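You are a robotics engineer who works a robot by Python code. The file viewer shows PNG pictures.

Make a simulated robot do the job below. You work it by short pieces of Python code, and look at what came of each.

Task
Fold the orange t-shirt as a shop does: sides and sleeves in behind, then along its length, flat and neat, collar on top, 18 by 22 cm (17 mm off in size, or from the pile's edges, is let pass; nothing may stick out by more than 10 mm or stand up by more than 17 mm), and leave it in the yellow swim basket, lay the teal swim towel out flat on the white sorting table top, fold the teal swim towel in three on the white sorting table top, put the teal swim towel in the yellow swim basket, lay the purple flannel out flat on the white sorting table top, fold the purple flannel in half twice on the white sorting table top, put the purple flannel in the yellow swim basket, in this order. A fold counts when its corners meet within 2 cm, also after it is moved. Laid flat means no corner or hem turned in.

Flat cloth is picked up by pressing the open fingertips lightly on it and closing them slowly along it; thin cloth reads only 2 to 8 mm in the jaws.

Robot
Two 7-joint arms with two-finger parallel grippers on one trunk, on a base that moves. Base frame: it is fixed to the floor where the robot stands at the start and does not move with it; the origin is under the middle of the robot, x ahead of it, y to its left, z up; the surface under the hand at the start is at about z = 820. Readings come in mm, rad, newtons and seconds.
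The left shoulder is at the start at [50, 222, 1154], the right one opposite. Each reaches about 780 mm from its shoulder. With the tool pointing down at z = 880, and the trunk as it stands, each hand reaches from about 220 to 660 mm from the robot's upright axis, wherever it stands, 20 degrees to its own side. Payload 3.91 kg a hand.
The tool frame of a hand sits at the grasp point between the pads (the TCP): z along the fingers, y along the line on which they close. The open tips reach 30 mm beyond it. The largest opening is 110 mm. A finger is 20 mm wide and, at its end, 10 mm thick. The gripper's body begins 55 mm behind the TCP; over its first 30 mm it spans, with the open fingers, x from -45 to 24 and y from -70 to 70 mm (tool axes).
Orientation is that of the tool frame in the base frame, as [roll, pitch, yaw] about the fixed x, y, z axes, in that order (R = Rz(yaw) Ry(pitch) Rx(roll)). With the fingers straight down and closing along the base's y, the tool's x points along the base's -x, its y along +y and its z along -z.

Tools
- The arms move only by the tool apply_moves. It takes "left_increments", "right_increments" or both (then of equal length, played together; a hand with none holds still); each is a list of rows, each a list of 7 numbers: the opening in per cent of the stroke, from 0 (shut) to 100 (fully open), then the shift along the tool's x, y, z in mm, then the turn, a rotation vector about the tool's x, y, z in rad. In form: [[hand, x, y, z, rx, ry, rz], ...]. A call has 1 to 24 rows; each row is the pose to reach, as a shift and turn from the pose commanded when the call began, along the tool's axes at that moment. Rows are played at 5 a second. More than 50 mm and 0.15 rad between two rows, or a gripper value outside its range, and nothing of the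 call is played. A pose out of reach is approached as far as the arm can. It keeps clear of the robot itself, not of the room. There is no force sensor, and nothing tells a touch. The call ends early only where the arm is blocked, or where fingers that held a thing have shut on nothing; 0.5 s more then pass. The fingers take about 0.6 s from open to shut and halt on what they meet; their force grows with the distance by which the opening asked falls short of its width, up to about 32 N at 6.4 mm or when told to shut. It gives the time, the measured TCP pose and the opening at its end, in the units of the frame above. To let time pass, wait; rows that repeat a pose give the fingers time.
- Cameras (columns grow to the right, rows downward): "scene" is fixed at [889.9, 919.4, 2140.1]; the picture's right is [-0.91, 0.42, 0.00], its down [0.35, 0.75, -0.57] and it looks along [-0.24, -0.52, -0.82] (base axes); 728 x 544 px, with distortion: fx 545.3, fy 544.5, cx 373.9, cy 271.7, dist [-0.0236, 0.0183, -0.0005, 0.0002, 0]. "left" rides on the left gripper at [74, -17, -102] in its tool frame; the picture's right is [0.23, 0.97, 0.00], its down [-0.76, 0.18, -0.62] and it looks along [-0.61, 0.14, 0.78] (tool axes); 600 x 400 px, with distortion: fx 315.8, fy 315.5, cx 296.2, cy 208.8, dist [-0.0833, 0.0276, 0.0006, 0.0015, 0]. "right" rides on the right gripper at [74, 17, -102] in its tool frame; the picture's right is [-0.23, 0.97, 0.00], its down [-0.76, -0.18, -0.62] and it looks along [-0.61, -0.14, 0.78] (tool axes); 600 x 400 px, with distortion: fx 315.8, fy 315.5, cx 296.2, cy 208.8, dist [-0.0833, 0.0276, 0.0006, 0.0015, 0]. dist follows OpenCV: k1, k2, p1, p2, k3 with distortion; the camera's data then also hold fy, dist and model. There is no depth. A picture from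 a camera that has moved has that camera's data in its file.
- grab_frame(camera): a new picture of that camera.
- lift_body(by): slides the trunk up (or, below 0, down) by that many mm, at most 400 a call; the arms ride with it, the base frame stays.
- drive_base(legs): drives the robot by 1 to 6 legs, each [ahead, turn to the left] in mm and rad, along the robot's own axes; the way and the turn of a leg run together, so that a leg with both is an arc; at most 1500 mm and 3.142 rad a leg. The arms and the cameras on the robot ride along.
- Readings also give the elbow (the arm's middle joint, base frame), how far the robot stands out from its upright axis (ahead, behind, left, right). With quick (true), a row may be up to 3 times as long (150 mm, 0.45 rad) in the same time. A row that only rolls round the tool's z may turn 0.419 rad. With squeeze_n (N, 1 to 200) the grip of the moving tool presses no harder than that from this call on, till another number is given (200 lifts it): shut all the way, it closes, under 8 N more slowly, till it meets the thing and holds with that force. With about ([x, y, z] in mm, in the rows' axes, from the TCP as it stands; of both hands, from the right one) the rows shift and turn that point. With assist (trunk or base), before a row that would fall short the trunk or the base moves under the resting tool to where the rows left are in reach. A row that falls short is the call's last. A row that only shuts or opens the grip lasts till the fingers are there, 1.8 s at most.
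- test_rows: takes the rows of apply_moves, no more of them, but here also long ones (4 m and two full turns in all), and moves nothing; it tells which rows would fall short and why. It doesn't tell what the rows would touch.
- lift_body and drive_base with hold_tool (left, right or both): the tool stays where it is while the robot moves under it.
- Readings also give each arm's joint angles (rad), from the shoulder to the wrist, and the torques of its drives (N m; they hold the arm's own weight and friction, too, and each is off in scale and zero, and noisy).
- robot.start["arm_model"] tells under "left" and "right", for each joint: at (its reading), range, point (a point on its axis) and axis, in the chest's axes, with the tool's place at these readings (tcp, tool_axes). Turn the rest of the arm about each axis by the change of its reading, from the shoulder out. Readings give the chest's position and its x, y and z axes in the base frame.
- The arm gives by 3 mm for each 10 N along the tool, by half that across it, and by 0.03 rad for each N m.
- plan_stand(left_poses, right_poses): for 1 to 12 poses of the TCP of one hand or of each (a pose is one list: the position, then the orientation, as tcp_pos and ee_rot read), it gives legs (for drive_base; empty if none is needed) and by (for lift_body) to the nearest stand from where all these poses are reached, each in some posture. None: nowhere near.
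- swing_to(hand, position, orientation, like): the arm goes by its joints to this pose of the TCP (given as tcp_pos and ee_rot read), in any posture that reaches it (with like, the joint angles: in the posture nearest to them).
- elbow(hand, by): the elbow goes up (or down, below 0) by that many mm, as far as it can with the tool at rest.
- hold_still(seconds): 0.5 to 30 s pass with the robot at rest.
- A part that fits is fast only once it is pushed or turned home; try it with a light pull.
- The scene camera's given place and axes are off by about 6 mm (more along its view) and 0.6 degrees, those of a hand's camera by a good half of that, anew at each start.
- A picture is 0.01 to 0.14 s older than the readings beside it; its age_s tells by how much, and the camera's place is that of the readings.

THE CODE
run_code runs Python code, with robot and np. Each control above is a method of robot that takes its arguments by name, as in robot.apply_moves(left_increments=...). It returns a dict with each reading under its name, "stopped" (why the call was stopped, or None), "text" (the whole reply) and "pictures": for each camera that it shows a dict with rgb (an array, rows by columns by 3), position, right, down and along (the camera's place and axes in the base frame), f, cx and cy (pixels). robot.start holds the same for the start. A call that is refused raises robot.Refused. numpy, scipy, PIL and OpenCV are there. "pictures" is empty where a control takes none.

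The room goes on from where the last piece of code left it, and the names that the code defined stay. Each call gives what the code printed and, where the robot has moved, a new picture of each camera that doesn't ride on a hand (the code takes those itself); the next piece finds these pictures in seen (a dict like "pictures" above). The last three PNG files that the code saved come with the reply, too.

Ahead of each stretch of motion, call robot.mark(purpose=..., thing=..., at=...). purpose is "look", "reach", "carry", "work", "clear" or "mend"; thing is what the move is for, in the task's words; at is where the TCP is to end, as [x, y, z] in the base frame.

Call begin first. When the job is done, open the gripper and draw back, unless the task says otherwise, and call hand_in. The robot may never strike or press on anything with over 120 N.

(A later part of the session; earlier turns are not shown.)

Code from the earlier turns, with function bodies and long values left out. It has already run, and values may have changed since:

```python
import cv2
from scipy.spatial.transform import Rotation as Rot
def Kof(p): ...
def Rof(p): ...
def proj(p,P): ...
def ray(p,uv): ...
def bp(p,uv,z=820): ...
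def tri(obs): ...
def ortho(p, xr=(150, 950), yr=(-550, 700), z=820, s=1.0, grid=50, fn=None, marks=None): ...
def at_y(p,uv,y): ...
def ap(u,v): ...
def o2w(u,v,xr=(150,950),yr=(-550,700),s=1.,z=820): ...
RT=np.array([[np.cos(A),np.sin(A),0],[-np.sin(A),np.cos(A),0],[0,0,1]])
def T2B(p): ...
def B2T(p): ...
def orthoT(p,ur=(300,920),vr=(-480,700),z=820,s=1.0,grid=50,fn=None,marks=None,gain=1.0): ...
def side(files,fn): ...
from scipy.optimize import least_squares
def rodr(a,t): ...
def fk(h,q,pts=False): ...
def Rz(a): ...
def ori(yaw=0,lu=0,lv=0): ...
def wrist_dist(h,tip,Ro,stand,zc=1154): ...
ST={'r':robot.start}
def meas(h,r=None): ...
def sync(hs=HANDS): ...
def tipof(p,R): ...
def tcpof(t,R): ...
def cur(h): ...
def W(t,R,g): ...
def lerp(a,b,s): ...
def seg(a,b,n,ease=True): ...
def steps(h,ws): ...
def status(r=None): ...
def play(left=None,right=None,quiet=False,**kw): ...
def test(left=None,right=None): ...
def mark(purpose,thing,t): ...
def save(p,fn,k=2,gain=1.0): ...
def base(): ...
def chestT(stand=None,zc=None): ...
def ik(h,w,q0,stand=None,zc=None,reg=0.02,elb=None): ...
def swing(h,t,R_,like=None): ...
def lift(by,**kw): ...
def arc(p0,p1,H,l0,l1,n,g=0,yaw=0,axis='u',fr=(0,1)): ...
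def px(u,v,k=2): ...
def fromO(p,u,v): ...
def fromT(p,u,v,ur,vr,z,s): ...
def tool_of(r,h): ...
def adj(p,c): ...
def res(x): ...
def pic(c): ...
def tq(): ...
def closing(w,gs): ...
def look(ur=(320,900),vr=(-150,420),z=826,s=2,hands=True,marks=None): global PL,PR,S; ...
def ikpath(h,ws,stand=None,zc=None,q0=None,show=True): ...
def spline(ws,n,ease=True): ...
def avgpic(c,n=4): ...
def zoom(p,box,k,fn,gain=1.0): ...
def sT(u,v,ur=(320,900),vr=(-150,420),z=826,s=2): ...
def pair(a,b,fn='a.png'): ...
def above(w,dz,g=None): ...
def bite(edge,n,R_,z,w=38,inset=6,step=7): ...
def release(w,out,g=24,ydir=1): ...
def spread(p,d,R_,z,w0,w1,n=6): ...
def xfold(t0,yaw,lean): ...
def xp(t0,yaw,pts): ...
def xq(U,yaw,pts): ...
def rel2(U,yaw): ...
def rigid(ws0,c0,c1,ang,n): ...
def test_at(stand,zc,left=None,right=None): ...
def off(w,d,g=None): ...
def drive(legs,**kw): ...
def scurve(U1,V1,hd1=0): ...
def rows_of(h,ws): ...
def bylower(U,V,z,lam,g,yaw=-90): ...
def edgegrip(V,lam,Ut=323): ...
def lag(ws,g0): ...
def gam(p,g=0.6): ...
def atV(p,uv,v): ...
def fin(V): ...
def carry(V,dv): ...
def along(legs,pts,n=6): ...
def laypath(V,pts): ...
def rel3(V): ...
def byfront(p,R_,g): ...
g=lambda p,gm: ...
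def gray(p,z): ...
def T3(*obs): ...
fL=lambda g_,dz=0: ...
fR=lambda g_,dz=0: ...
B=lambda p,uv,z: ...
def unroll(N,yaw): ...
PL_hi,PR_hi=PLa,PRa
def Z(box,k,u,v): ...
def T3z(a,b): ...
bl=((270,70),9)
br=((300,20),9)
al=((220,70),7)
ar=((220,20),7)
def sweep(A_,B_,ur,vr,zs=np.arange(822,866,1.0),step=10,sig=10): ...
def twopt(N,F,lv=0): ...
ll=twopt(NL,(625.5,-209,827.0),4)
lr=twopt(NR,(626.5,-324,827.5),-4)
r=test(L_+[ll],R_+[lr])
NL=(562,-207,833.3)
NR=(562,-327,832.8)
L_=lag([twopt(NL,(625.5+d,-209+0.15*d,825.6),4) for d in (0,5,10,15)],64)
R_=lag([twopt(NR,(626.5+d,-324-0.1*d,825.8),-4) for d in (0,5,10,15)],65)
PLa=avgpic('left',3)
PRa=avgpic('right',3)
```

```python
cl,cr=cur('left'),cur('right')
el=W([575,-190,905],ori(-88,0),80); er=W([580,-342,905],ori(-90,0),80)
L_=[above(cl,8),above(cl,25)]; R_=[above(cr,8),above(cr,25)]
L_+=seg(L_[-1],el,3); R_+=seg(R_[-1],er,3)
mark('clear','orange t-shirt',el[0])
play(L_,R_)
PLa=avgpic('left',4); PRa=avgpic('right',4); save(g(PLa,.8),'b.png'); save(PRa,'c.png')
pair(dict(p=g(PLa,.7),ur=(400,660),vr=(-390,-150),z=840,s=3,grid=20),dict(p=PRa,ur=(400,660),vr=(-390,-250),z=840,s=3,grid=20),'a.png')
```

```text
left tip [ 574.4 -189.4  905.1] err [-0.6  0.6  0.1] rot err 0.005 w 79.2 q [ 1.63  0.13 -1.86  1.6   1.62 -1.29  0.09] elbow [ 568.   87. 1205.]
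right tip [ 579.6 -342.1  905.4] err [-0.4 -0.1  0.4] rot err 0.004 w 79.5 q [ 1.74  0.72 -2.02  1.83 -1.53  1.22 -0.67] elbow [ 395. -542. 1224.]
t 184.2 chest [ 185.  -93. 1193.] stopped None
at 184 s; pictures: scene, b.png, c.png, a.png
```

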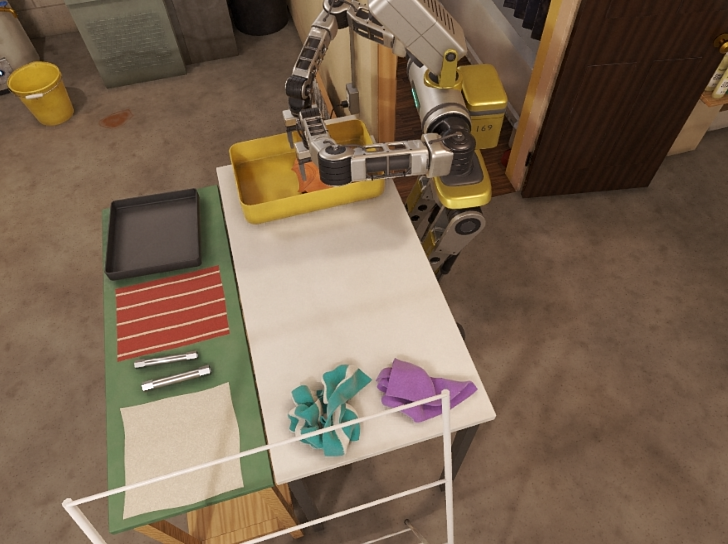

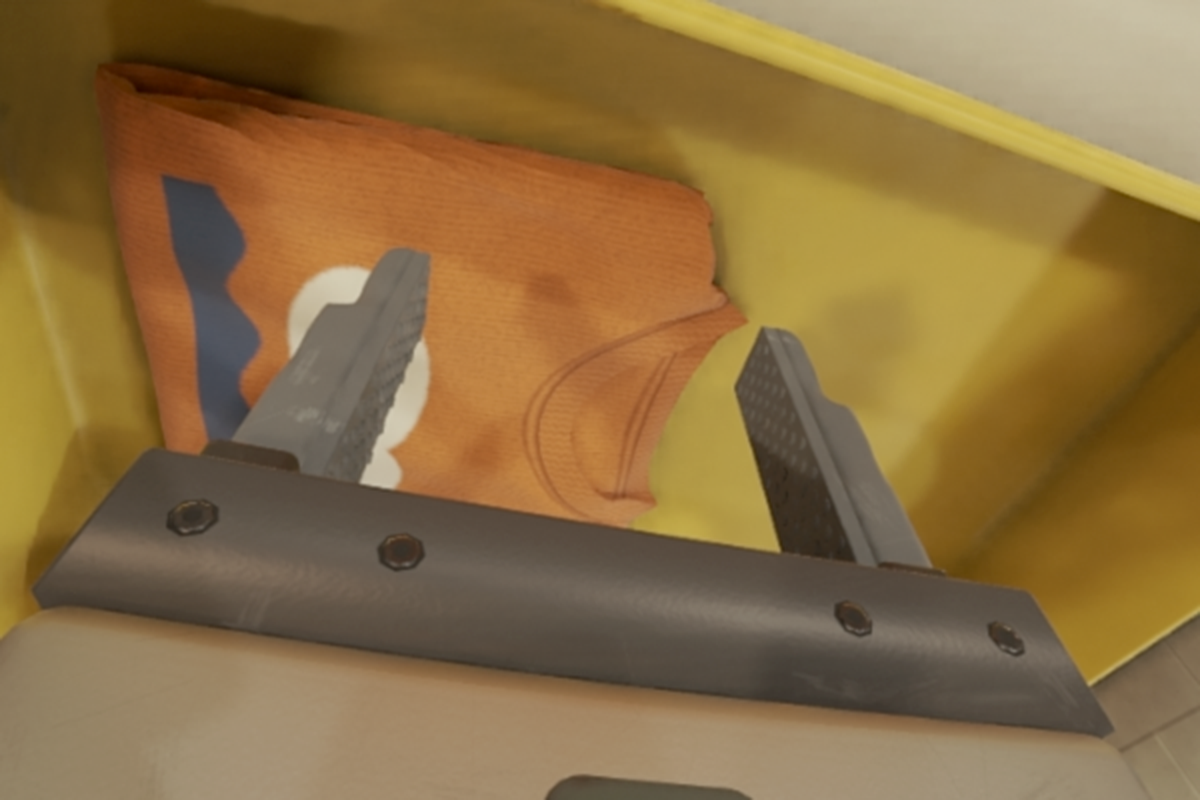

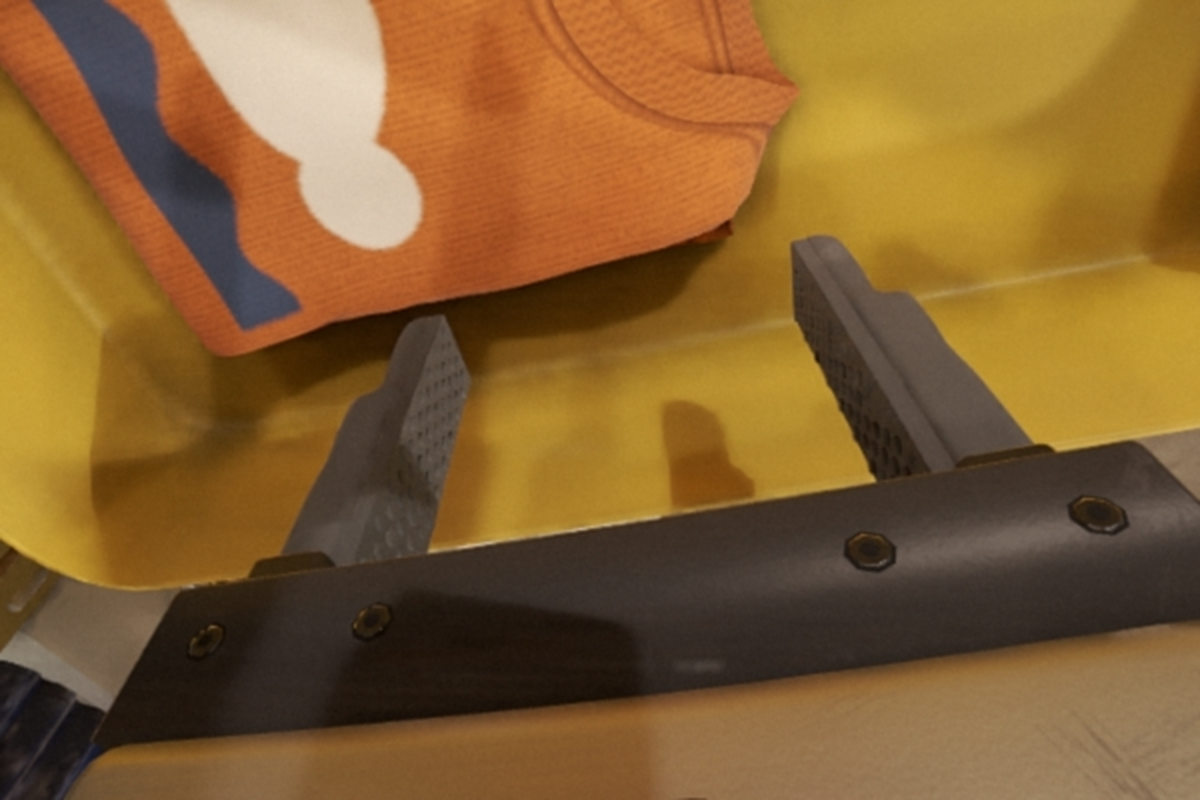

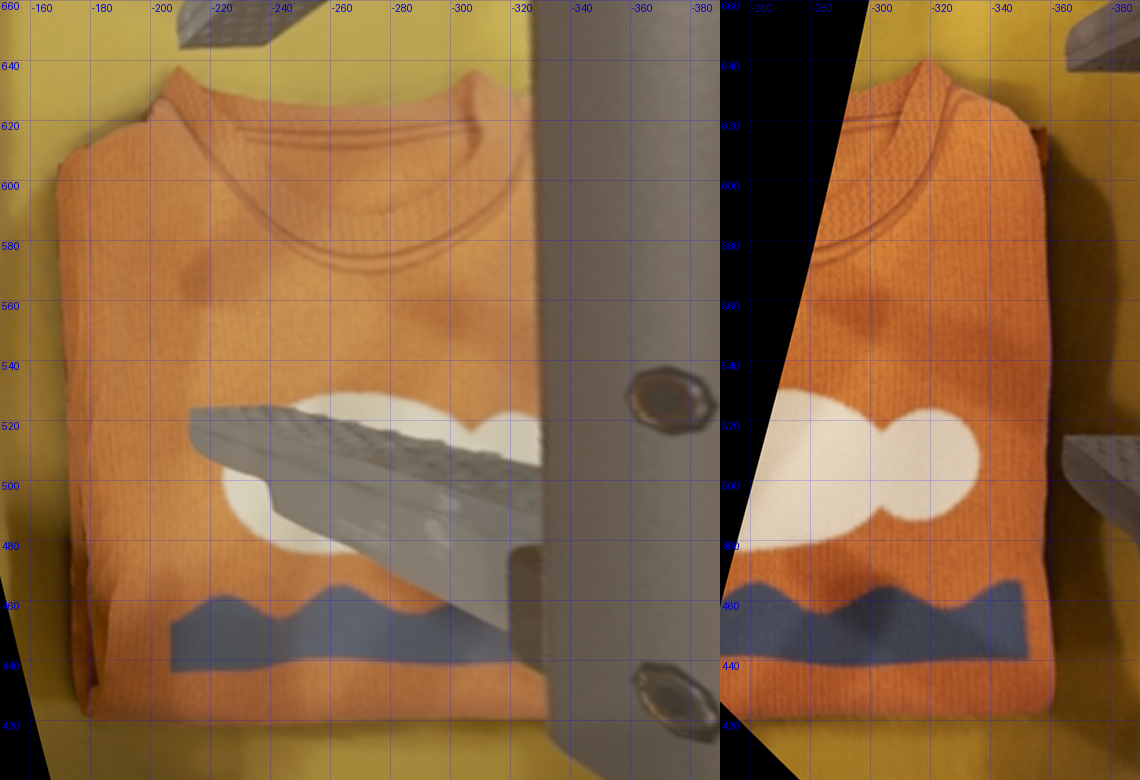

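```python
sweep(PLa,PRa,(425,640),(-335,-255))
Sa=avgpic('scene',8)
orthoT(Sa,ur=(320,900),vr=(380,700),z=835,s=2.6,grid=50,fn='a.png')
zoom(Sa,(275,345,385,470),9,'b.png'); zoom(Sa,(365,345,490,440),9,'c.png')
```

```text
V    -255 -265 -275 -285 -295 -305 -315 -325
 640    .    .    .    .    .    .  831    .
 630    .    .    .    .    .    .    .    .
 620    .    .    .  860    .    .    .  845
 610    .    .    .    .    .    .    .    .
 600    .    .    .  865    .    .    .    .
 590    .    .    .    .    .  846    .    .
 580    .    .    .    .  847  846    .    .
 570    .    .    .    .    .  842    .    .
 560    .    .    .    .  841  841    .    .
 550    .    .    .    .  841  842    .    .
 540    .    .    .    .  842  843    .    .
 530    .    .    .  838  841  843  841  835
 520    .    .    .  839  842  843  842  837
 510    .    .    .    .    .    .    .    .
 500    .    .    .    .    .    .    .    .
 490    .    .    .    .    .    .    .    .
 480    .    .    .    .    .    .    .    .
 470  836  831  822    .    .    .    .    .
 460  843  841  841  841    .    .  822  823
 450  839  840  842  843  845    .  822  822
 440  836  839  841  843  843  842  840  822
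 430  844  845  840  844  845  847  838  833
at 184 s; pictures: a.png, b.png, c.png
```

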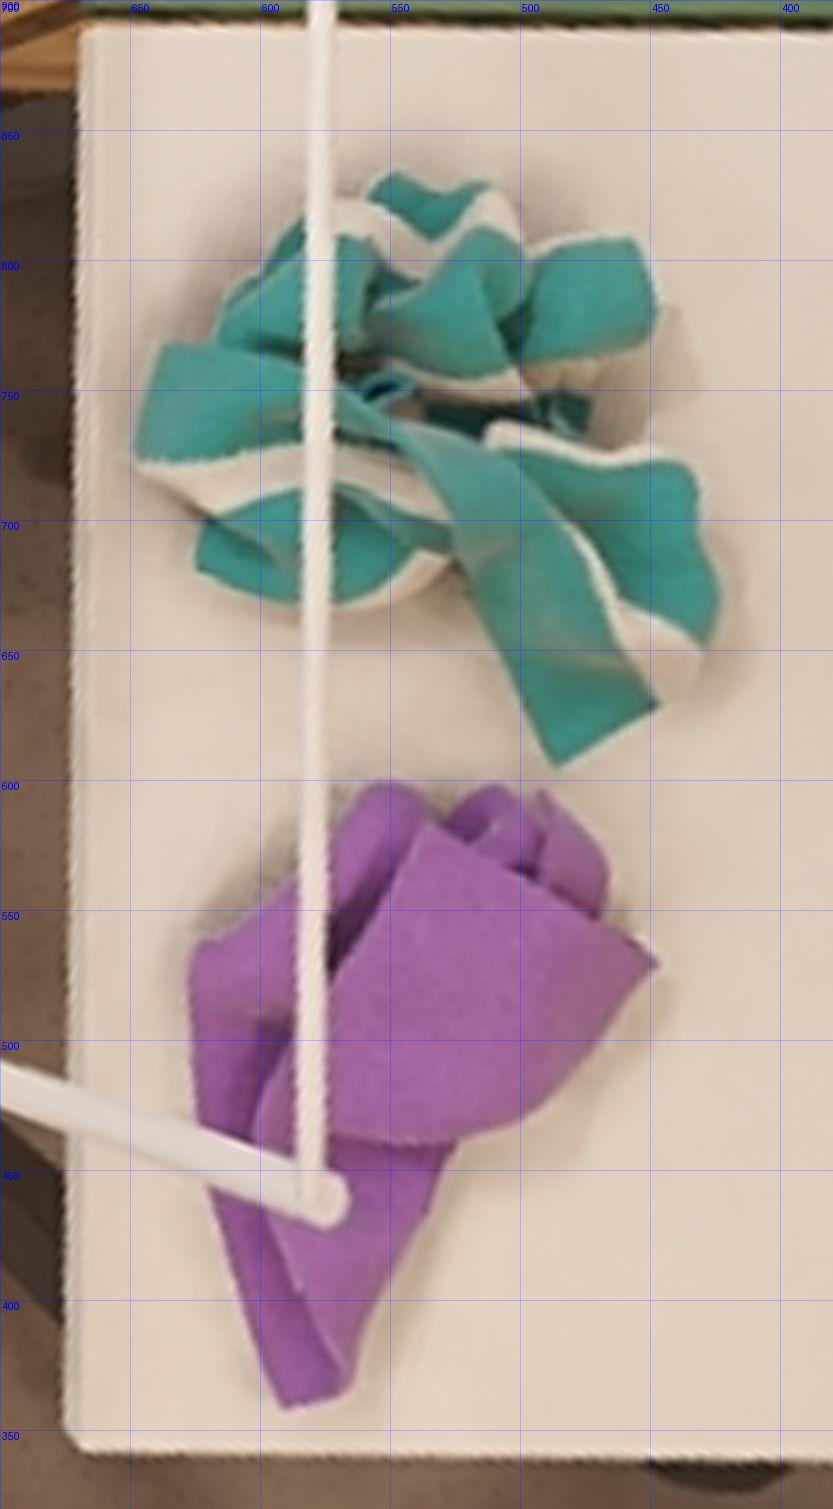

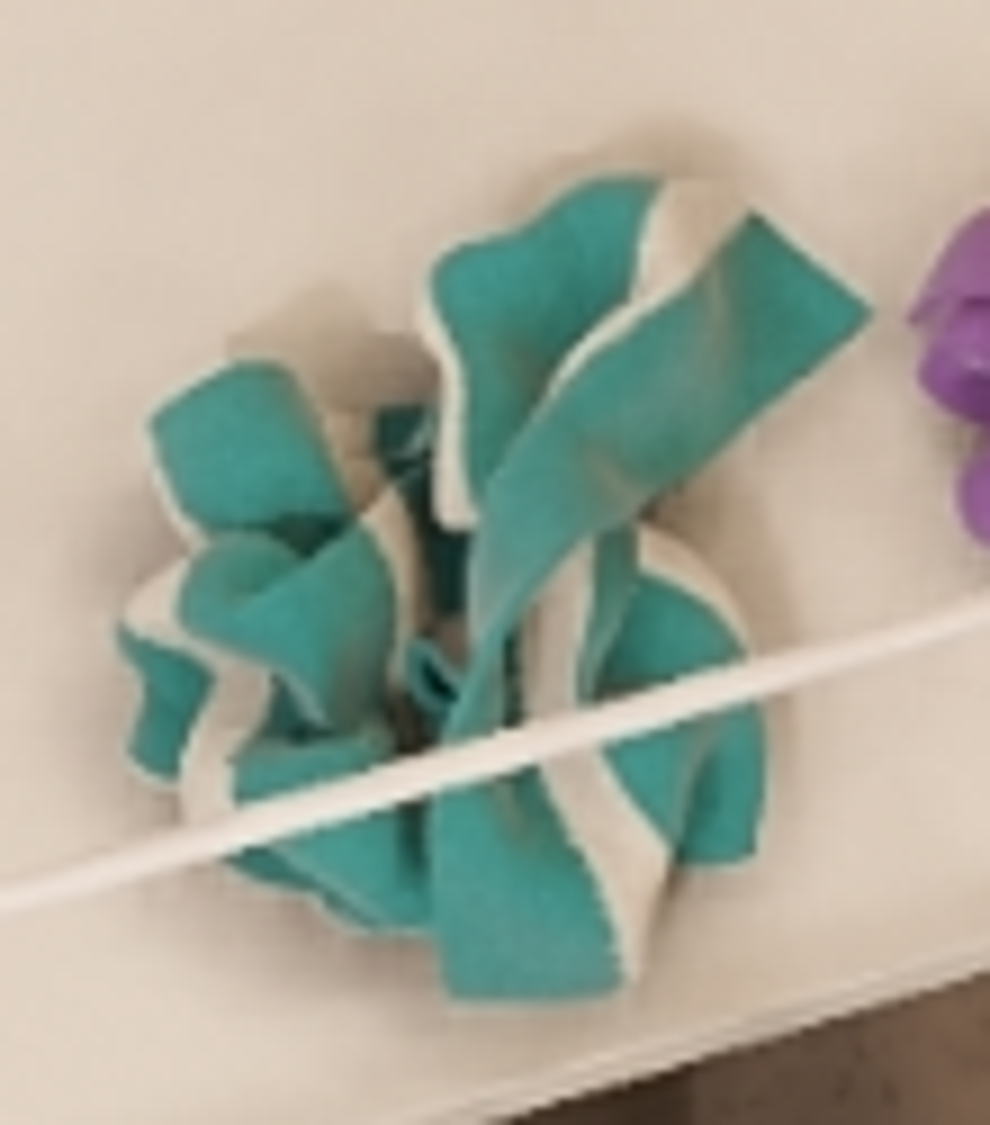

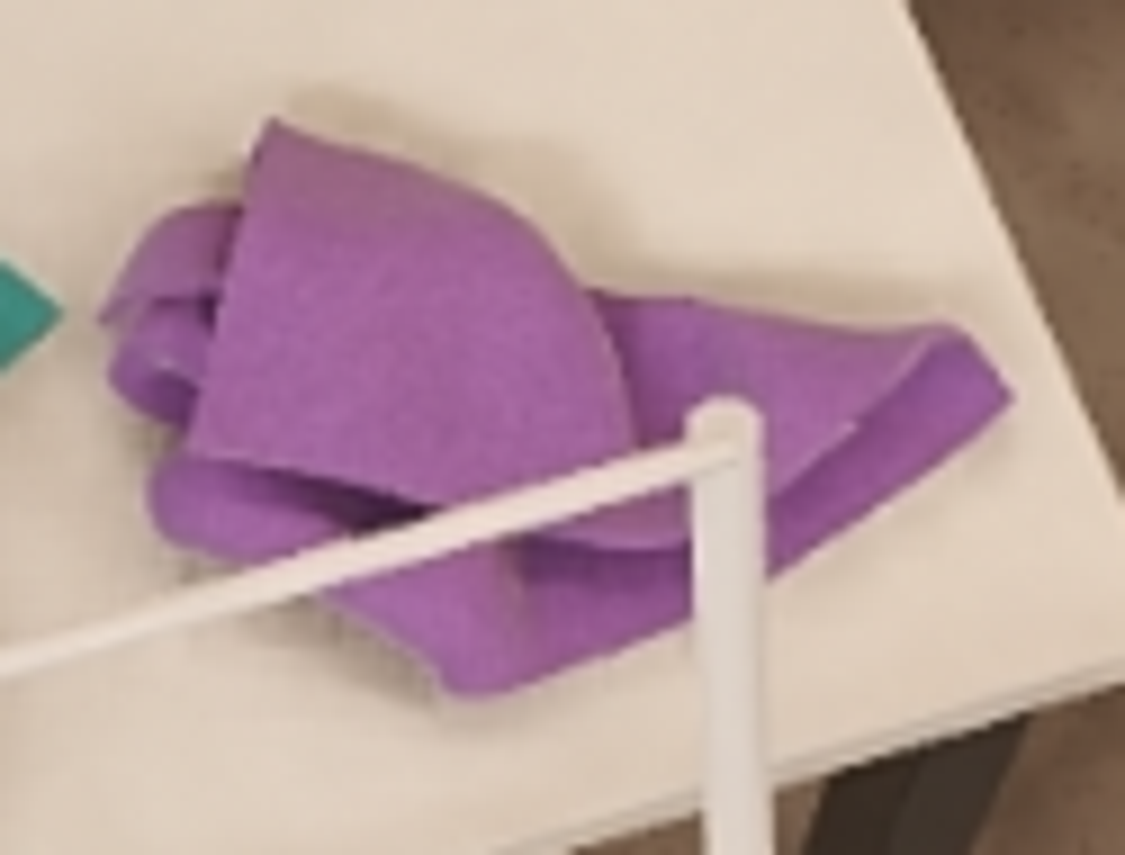

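```python
print([B2T(bp(Sa,uv,0)[0]).round() for uv in [(522,196),(650,186),(655,160),(728,135),(515,192)]])
r=ST['r']; print([k for k in r.keys()]); print(r['text'][-1500:])
orthoT(Sa,ur=(860,1320),vr=(-100,720),z=800,s=1.3,grid=50,fn='a.png')
print(robot.start['arm_model']['left']['range'],robot.start['arm_model']['right']['range'])
```

```text
[array([-554., -606.,    0.]), array([-1239.,  -465.,     0.]), array([-1379.,  -627.,     0.]), array([-1899.,  -676.,     0.]), array([-532., -643.,    0.])]
['stopped', 'text', 'time_s', 'left_tcp_pos', 'left_ee_rot', 'left_gripper_width', 'left_joint angles', 'left_joint torques', 'left_elbow', 'right_tcp_pos', 'right_ee_rot', 'right_gripper_width', 'right_joint angles', 'right_joint torques', 'right_elbow', "left joints allow a turn about the tool's z of", "right joints allow a turn about the tool's z of", 'trunk travel left (down, up)', 'robot x, y, heading', 'stands out', 'chest position', 'chest axes', 'pictures']
time_s: 184.2
left_tcp_pos: [544.2, -263.8, 935.1]
left_ee_rot: [3.138, -0.003, 1.473]
left_gripper_width: 79.2
left_joint angles: [1.63, 0.134, -1.862, 1.604, 1.618, -1.29, 0.091]
left_joint torques: [13.03, -0.26, 5.69, -0.68, 0.11, -0.07, 0.08]
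left_elbow: [574.9, 11.0, 1205.0]
right_tcp_pos: [529.2, -415.8, 935.4]
right_ee_rot: [-3.142, -0.002, 1.435]
right_gripper_width: 79.5
right_joint angles: [1.74, 0.724, -2.018, 1.827, -1.529, 1.216, -0.67]
right_joint torques: [16.62, -0.57, 7.57, -0.24, -0.07, 0.22, -0.1]
right_elbow: [320.0, -589.0, 1224.0]
left joints allow a turn about the tool's z of: [2.967, -2.967]
right joints allow a turn about the tool's z of: [3.665, -2.269]
trunk travel left (down, up): [-436.0, 46.0]
robot x, y, heading: [174.8, -119.6, -0.306]
stands out: [490.0, 290.0, 300.0, 480.0]
chest position: [171.2, -117.1, 1193.2]
chest axes: [[0.9543, -0.2987, 0.0001], [0.2987, 0.9543, -0.0001], [-0.0001, 0.0001, 1.0]]
[[-1.15192, 2.96706], [-0.40143, 2.56563], [-2.56563, 2.56563], [0.03491, 2.51327], [-2.86234, 2.86234], [-2.00713, 2.00713], [-3.00197, 3.00197]] [[-1.15192, 2.96706], [-0.40143, 2.56563], [-2.56563, 2.56563], [0.03491, 2.51327], [-2.86234, 2.86234], [-2.00713, 2.00713], [-3.00197, 3.00197]]
at 184 s; pictures: a.png
```

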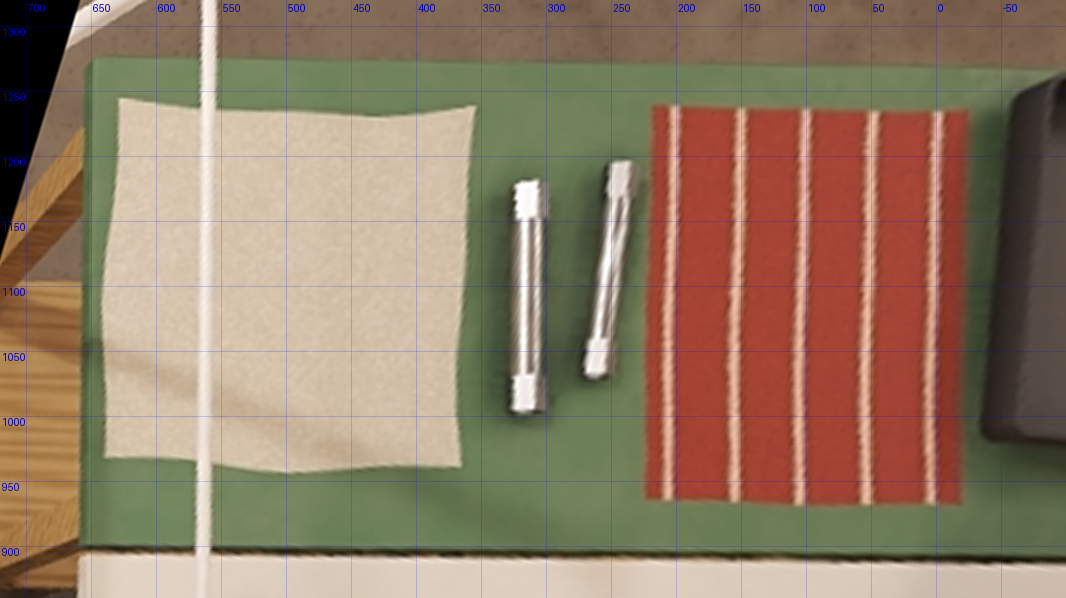

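```python
def rel(u,v,z,R_,g_,stand=None):
    U,V,h=base() if stand is None else stand; M=Rz(np.radians(h))
    return W(np.array([U,V,0])+M@np.array([u,v,0])+[0,0,z],M@R_,g_)
tl=rel(430,290,990,ori(-15,-8),50); tr=rel(400,-150,1010,ori(0,-25),60)
L_=spline([cur('left'),W([570,-170,975],ori(-75),70),W([600,-20,1000],ori(-50,-4),60),tl],12)
R_=spline([cur('right'),W([578,-340,975],ori(-78,-3),70),tr],12)
print(steps('left',L_),steps('right',R_)); test(L_,R_)
ikpath('left',L_[2::3]); ikpath('right',R_[2::3])
U0,V0,h0=base()
def plan3(U1,V1,hd1,arc):
    # straight back, turn, forward arc that turns by -arc
    def end(x):
        h=np.radians(h0); p=np.array([U0,V0])+x[0]*np.array([np.cos(h),np.sin(h)])
        h=np.radians(hd1+arc); t=-np.radians(arc); p=p+x[1]*np.sinc(t/2/np.pi)*np.array([np.cos(h+t/2),np.sin(h+t/2)])
        return p-[U1,V1]
    x=least_squares(end,[-200,300]).x
    return [[x[0],0],[0,np.radians(hd1+arc-h0)],[x[1],-np.radians(arc)]]
for arc in (50,65): print(plan3(130,170,0,arc))
```

```text
Traceback (most recent call last):
  File "code102", line 4, in <module>
    tl=rel(430,290,990,ori(-15,-8),50); tr=rel(400,-150,1010,ori(0,-25),60)
  File "code102", line 2, in rel
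    U,V,h=base() if stand is None else stand; M=Rz(np.radians(h))
                                                ~~^^^^^^^^^^^^^^^
  File "code6", line 14, in Rz
    def Rz(a): return Rot.from_euler('z',a).as_matrix()
                      ~~~~~~~~~~~~~~^^^^^^^
ValueError: Expected `angles` parameter to have shape (N, 1), got (480, 420).
at 184 s; pictures: none, as the robot has not moved
```

```python
import types
A=-np.arctan2(RT[1,0],RT[0,0]); print(np.degrees(A),base())
used={}
def names(c):
    s=set(c.co_names)
    for k in c.co_consts:
        if isinstance(k,types.CodeType): s|=names(k)
    return s
for k,v in list(globals().items()):
    if isinstance(v,types.FunctionType) and v.__globals__ is globals():
        for n_ in names(v.__code__):
            if n_ in globals() and not isinstance(globals()[n_],(types.FunctionType,types.ModuleType,type)): used.setdefault(n_,[]).append(k)
for k,v in used.items(): print(k,type(globals()[k]).__name__,v[:8])
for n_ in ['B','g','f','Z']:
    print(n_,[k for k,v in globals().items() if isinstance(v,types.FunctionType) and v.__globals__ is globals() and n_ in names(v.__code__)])
```

```text
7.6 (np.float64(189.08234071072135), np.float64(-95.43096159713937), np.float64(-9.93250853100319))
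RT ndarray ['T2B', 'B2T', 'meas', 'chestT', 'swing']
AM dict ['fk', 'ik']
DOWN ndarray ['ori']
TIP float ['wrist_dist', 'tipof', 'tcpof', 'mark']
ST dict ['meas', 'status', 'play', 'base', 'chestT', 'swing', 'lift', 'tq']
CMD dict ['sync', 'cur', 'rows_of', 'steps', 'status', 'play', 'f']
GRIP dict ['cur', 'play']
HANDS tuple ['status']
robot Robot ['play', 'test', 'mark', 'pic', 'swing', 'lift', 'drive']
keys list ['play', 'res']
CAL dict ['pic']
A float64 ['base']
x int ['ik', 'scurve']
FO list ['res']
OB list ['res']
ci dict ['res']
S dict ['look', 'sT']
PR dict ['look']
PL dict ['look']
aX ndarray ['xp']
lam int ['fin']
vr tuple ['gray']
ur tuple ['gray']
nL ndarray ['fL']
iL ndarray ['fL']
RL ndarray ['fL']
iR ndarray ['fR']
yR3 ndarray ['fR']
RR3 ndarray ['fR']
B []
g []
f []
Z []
at 184 s; pictures: none, as the robot has not moved
```

```python
GM=g
tl=rel(430,290,990,ori(-15,-8),50); tr=rel(400,-150,1010,ori(0,-25),60)
L_=spline([cur('left'),W([570,-170,975],ori(-75),70),W([600,-20,1000],ori(-50,-4),60),tl],14)
R_=spline([cur('right'),W([578,-340,975],ori(-78,-3),70),tr],14)
print(steps('left',L_),steps('right',R_)); test(L_,R_)
ikpath('left',L_[1::3]); ikpath('right',R_[1::3])
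U0,V0,h0=base()
def plan3(U1,V1,hd1,arc):
    U0,V0,h0=base()
    def end(x):
        h=np.radians(h0); p=np.array([U0,V0])+x[0]*np.array([np.cos(h),np.sin(h)])
        h=np.radians(hd1+arc); t=-np.radians(arc); p=p+x[1]*np.sinc(t/2/np.pi)*np.array([np.cos(h+t/2),np.sin(h+t/2)])
        return p-[U1,V1]
    x=least_squares(end,[-200,300]).x
    return [[x[0],0],[0,np.radians(hd1+arc-h0)],[x[1],-np.radians(arc)]]
for arc in (50,65,80): print(plan3(130,170,0,arc))
```

```text
(np.float64(40.45138991607551), 0.09743298220894536) (np.float64(18.685180939814856), 0.15332618619925387)
every row is in reach
   left [ 571. -183.  949.] [ 1.71  0.17 -1.81  1.66  1.69 -1.35  0.21] 0.0 [ 568.   99. 1230.]
   left [ 574. -136.  988.] [ 1.81  0.34 -1.79  1.82  1.73 -1.39  0.45] 0.0 [ 562.  149. 1256.]
   left [ 599.  -25. 1000.] [ 1.88  0.71 -1.84  2.03  1.69 -1.41  0.57] 0.0 [ 528.  256. 1260.]
   left [632.  60. 998.] [ 1.9   0.99 -1.88  2.04  1.62 -1.41  0.58] 0.0 [ 482.  322. 1245.]
   left [663. 116. 990.] [ 1.89  1.12 -1.9   1.96  1.58 -1.38  0.56] 0.0 [ 456.  348. 1233.]
   right [ 580. -342.  937.] [ 1.8   0.75 -1.99  1.87 -1.49  1.27 -0.74] 0.0 [ 388. -545. 1238.]
   right [ 577. -339.  979.] [ 1.89  0.77 -1.95  1.94 -1.48  1.33 -0.91] 0.0 [ 377. -550. 1257.]
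   right [ 572. -332.  998.] [ 1.96  0.78 -1.95  2.08 -1.6   1.34 -1.18] 0.0 [ 372. -549. 1271.]
   right [ 564. -322. 1008.] [ 2.    0.79 -1.96  2.22 -1.74  1.31 -1.42] 0.0 [ 365. -552. 1279.]
   right [ 557. -312. 1010.] [ 2.02  0.81 -1.99  2.32 -1.85  1.27 -1.59] 0.0 [ 359. -555. 1281.]
[[np.float64(-463.7203406423679), 0], [0, np.float64(1.0460196028455957)], [np.float64(453.0388393721728), np.float64(-0.8726646259971648)]]
[[np.float64(-378.83365241995034), 0], [0, np.float64(1.3078189906447453)], [np.float64(393.13879638173415), np.float64(-1.1344640137963142)]]
[[np.float64(-315.31881675880743), 0], [0, np.float64(1.5696183784438946)], [np.float64(356.5921428840799), np.float64(-1.3962634015954636)]]
at 184 s; pictures: scene
```

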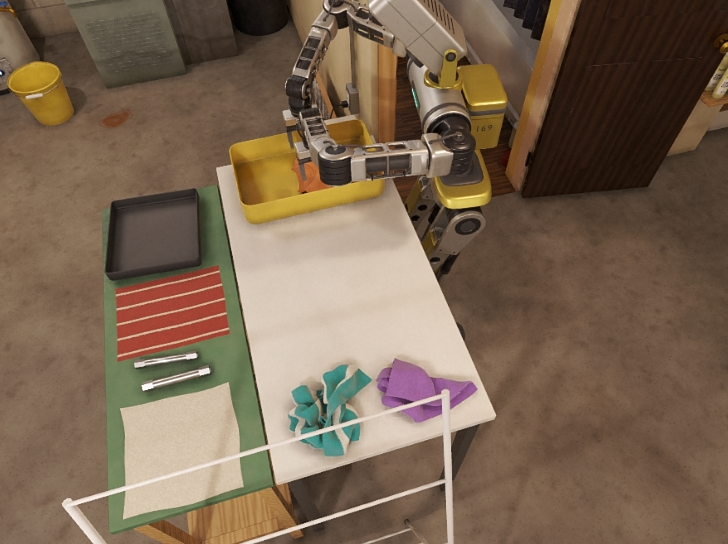

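```python
L_=spline([cur('left'),W([570,-170,975],ori(-75),70),W([600,-20,1000],ori(-50,-4),60),tl],15)
R_=spline([cur('right'),W([578,-340,975],ori(-78,-3),70),tr],15)
print(steps('left',L_),steps('right',R_))
mark('clear','orange t-shirt',tl[0])
play(L_,R_)
legs=plan3(130,170,0,60); print(legs)
mark('reach','teal swim towel',[560,460,990])
drive(legs); status()
S=avgpic('scene',3); PL=avgpic('left',3); PR=avgpic('right',2); save(PL,'b.png'); save(PR,'c.png')
```

```text
(np.float64(37.295298323853736), 0.09127375169021963) (np.float64(17.508633837184078), 0.1436336641810625)
left tip [661.8 116.3 989.9] err [-0.9  0.3 -0.1] rot err 0.005 w 51.4 q [ 1.88  1.12 -1.89  1.96  1.57 -1.39  0.56] elbow [ 456.  349. 1232.]
right tip [ 556.5 -311.8 1010.2] err [-0.7  0.4  0.2] rot err 0.004 w 60.7 q [ 2.    0.82 -1.96  2.33 -1.86  1.29 -1.59] elbow [ 360. -556. 1276.]
t 187.7 chest [ 185.  -94. 1193.] stopped None
[[np.float64(-404.1990584801239), 0], [0, np.float64(1.2205525280450287)], [np.float64(409.86944969051564), np.float64(-1.0471975511965976)]]
base [129.8 175.3  -0. ] None
left tip [564.9 460.2 990.8] err [0. 0. 0.] rot err 0.0 w 51.4 q [ 1.88  1.12 -1.89  1.96  1.57 -1.39  0.56] elbow [ 323.  655. 1232.]
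right tip [ 533.9   21.  1009.7] err [0. 0. 0.] rot err 0.0 w 60.7 q [ 2.    0.82 -1.96  2.33 -1.86  1.29 -1.59] elbow [ 382. -254. 1276.]
t 195.9 chest [ 131.  173. 1193.] stopped None
at 196 s; pictures: scene, b.png, c.png
```

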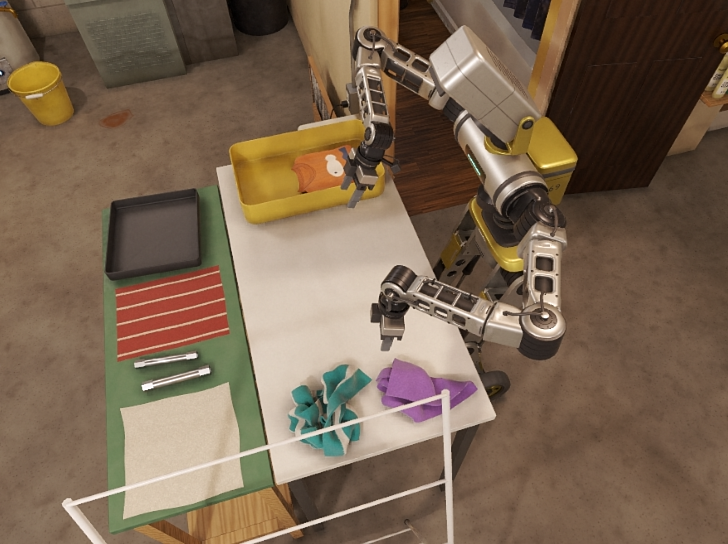

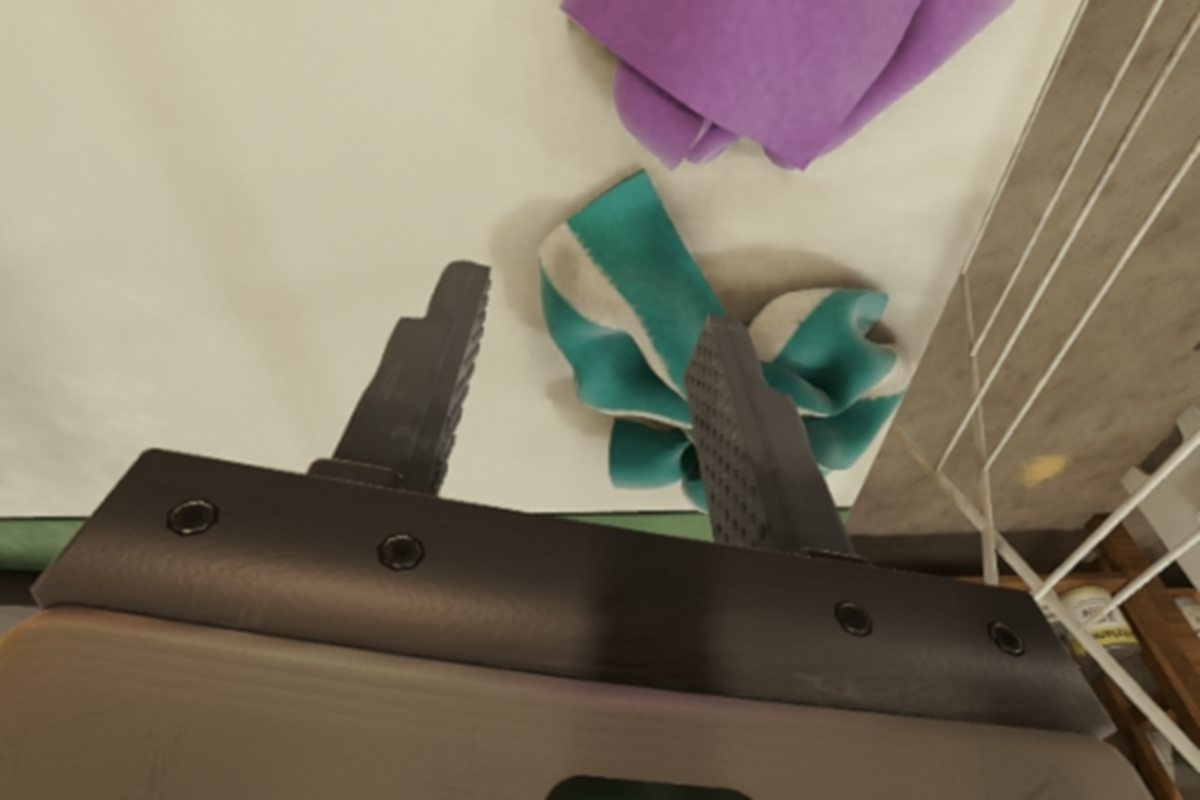

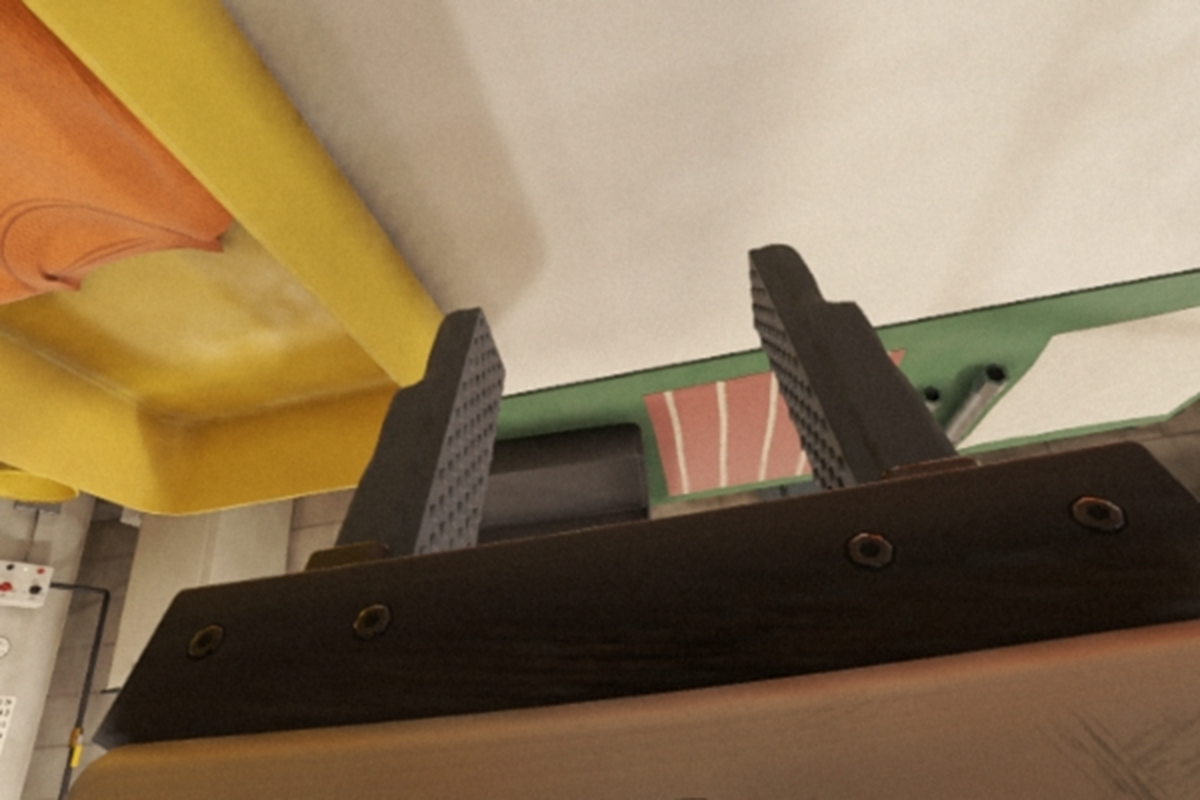

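```python
zb=((275,345),9)
def TS(uvS,uvL,p=None,box=zb):
    X,e=tri([(Sa,Z(box[0],box[1],*uvS)),(p or PL,px(*uvL))]); return B2T(X).round(1),np.round(e,1)
print('corner',TS((873,313),(644,169)))
print('stripe start',TS((752,212),(565,221)))
print('stripe end',TS((668,180),(540,262)))
fb=((365,345),9)
print('flannel c1',TS((272,118),(560,8),box=fb)); print('flannel c2',TS((188,455),(806,170),box=fb)); print('flannel c3',TS((98,320),(672,170),box=fb))
pair(dict(p=Sa,ur=(520,800),vr=(400,660),z=824,s=3,grid=20),dict(p=PL,ur=(520,800),vr=(400,660),z=824,s=3,grid=20),'a.png')
zoom(PL,(260,70,470,260),5,'b.png',1.2)
PL_t0=PL
```

```text
corner (array([603.6, 483.4, 826. ]), array([0.5, 0.5]))
stripe start (array([628. , 444.5, 828.9]), array([0.7, 0.7]))
stripe end (array([648.6, 430.1, 833.4]), array([1.1, 1.1]))
flannel c1 (array([530.4, 449.6, 841.2]), array([0.2, 0.2]))
flannel c2 (array([588.1, 548.2, 862.9]), array([0.1, 0.1]))
flannel c3 (array([596.8, 494.9, 842. ]), array([0.3, 0.3]))
at 196 s; pictures: a.png, b.png
```

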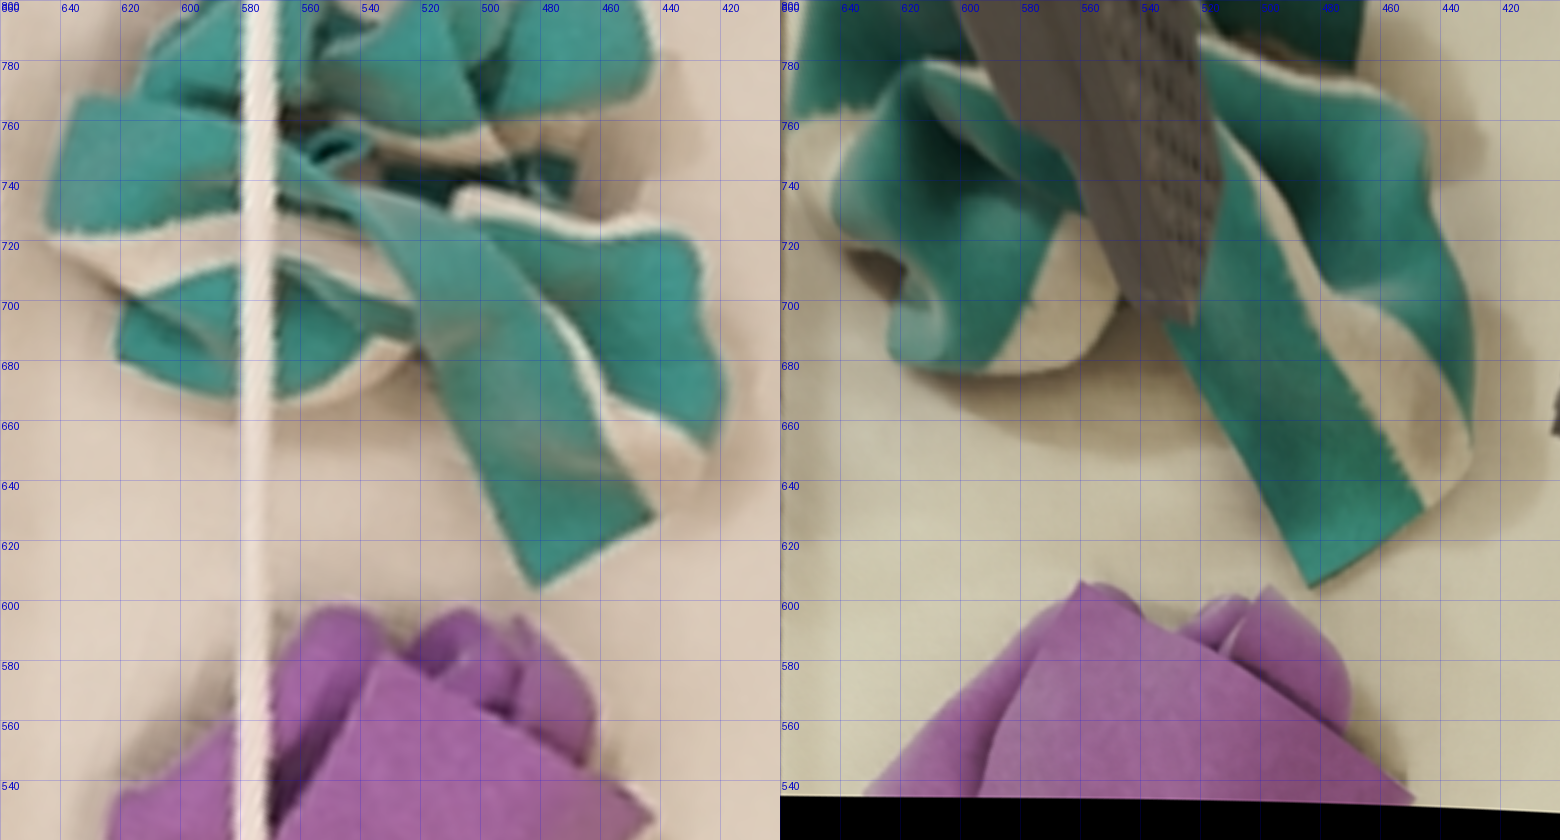

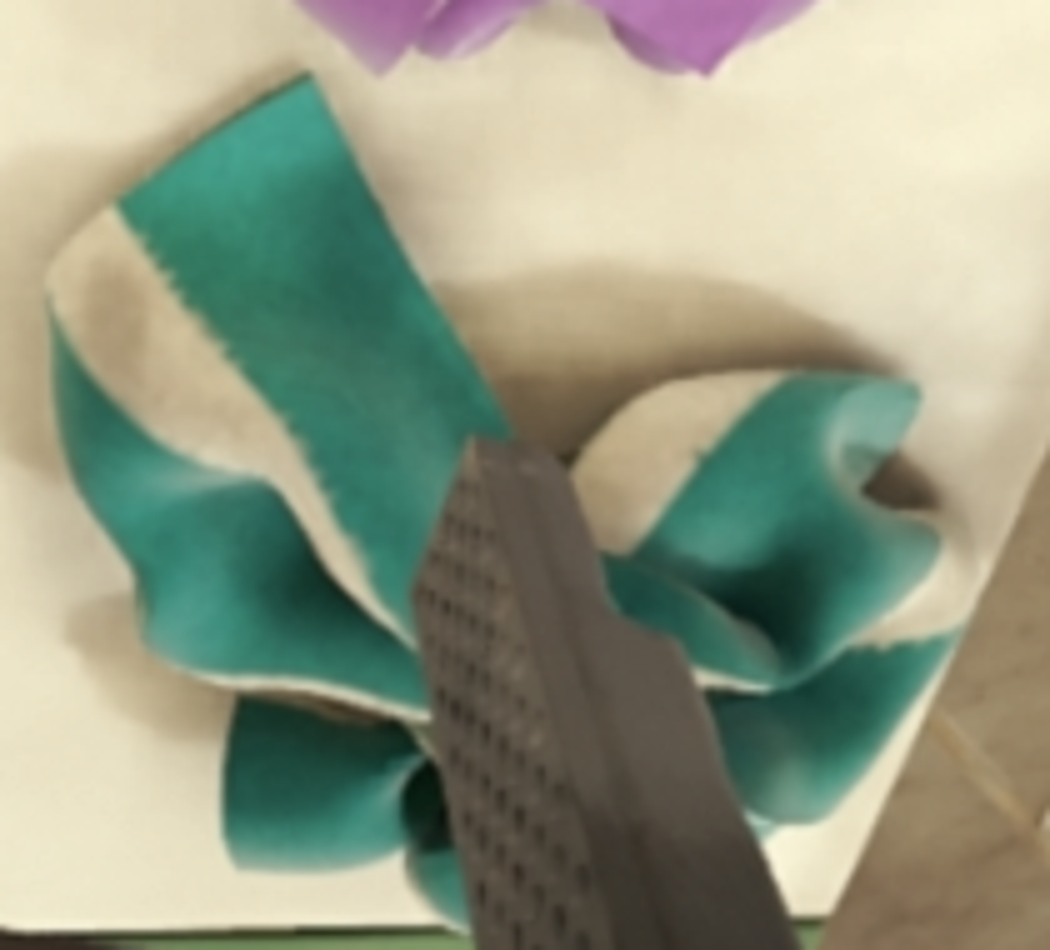

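```python
cA=np.array([603.6,483.4,0]); bis=np.radians(-15.5); dA=np.array([np.cos(bis),np.sin(bis),0])
RA=ori(-15.5)
land=W(cA+dA*27+[0,0,820.3],RA,34)
L_=spline([cur('left'),above(land,70,36),above(land,12)],6)+[above(land,3),land]
print(steps('left',L_)); r=test(L_)
top=W([520,300,1330],ori(-40,-25,20),0)
up=spline([land,W([630,470,900],RA,0),W([600,400,1080],ori(-25,-8,6),0),top],16)
test(L_+up); ikpath('left',[land]+up[1::3])
mark('reach','teal swim towel',land[0])
play(L_); PL=avgpic('left',2); save(PL,'b.png')
```

```text
(np.float64(35.83759461338902), 0.04028694265761112)
every row is in reach
every row is in reach
   left [630. 476. 820.] [ 1.47  0.8  -1.94  1.36  1.6  -1.12  0.29] 0.0 [ 399.  597. 1164.]
   left [630. 472. 882.] [ 1.59  0.85 -1.91  1.45  1.63 -1.25  0.32] 0.0 [ 391.  607. 1191.]
   left [621. 444. 986.] [ 1.78  0.92 -1.83  1.63  1.69 -1.4   0.34] 0.0 [ 373.  621. 1230.]
   left [ 596.  393. 1098.] [ 1.97  0.93 -1.7   1.78  1.8  -1.52  0.4 ] 0.0 [ 360.  622. 1267.]
   left [ 566.  350. 1207.] [ 2.15  0.9  -1.55  1.83  1.93 -1.58  0.44] 0.0 [ 349.  615. 1305.]
   left [ 536.  315. 1292.] [ 2.29  0.83 -1.44  1.78  2.02 -1.62  0.45] 0.0 [ 341.  601. 1337.]
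left tip [630.6 476.2 823.4] err [1.  0.  3.1] rot err 0.003 w 33.3 q [ 1.48  0.8  -1.95  1.36  1.6  -1.13  0.28] elbow [ 400.  597. 1167.]
right tip [ 533.8   20.6 1010. ] err [-0.1 -0.3  0.2] rot err 0.002 w 60.7 q [ 2.    0.82 -1.96  2.33 -1.86  1.29 -1.59] elbow [ 383. -254. 1276.]
t 197.8 chest [ 130.  173. 1194.] stopped None
at 198 s; pictures: scene, b.png
```

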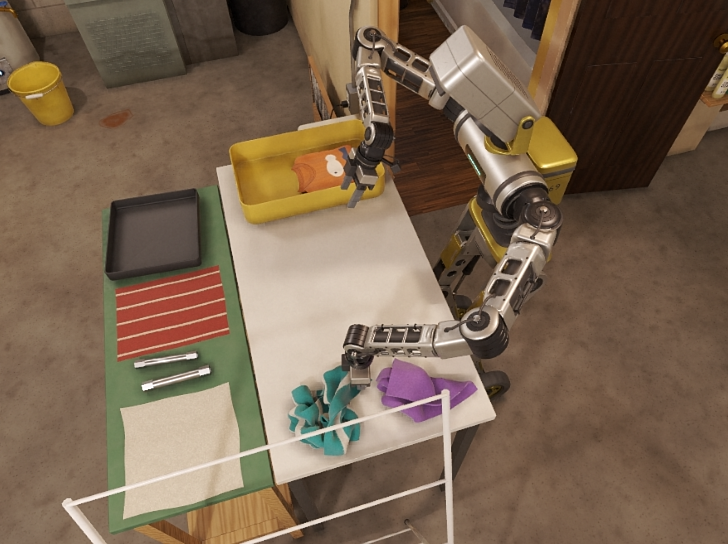

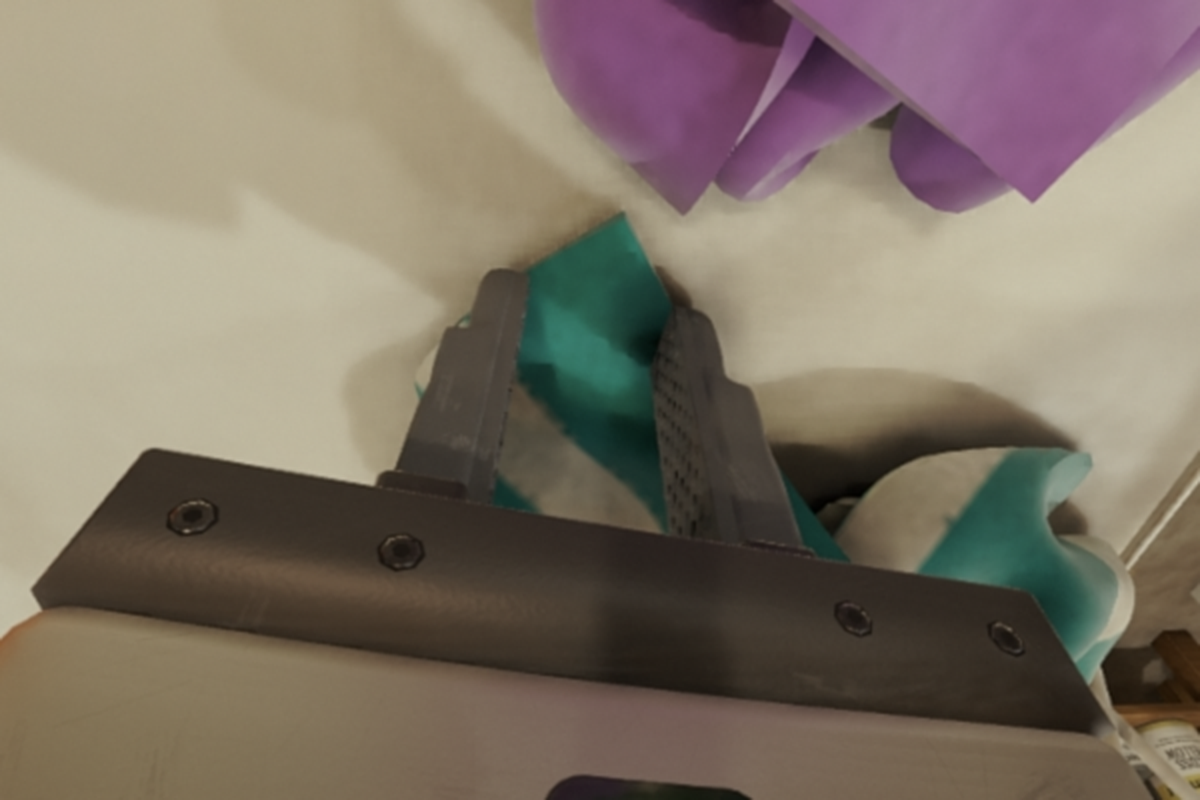

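```python
L_=[above(land,1.0,26),above(land,1.2,18),above(land,1.5,10),above(land,2.5,0),above(land,6,0),above(land,16,0),above(land,40,0)]
play(L_); PL=avgpic('left',2); save(PL,'b.png')
```

```text
left tip [629.9 476.2 860.6] err [ 0.3 -0.   0.3] rot err 0.002 w 4.1 q [ 1.57  0.84 -1.96  1.42  1.64 -1.19  0.3 ] elbow [ 394.  604. 1186.]
right tip [ 534.5   20.8 1010.1] err [ 0.6 -0.1  0.4] rot err 0.0 w 60.7 q [ 2.    0.82 -1.96  2.32 -1.86  1.29 -1.59] elbow [ 382. -254. 1276.]
t 200.5 chest [ 131.  173. 1193.] stopped None
at 201 s; pictures: scene, b.png
```

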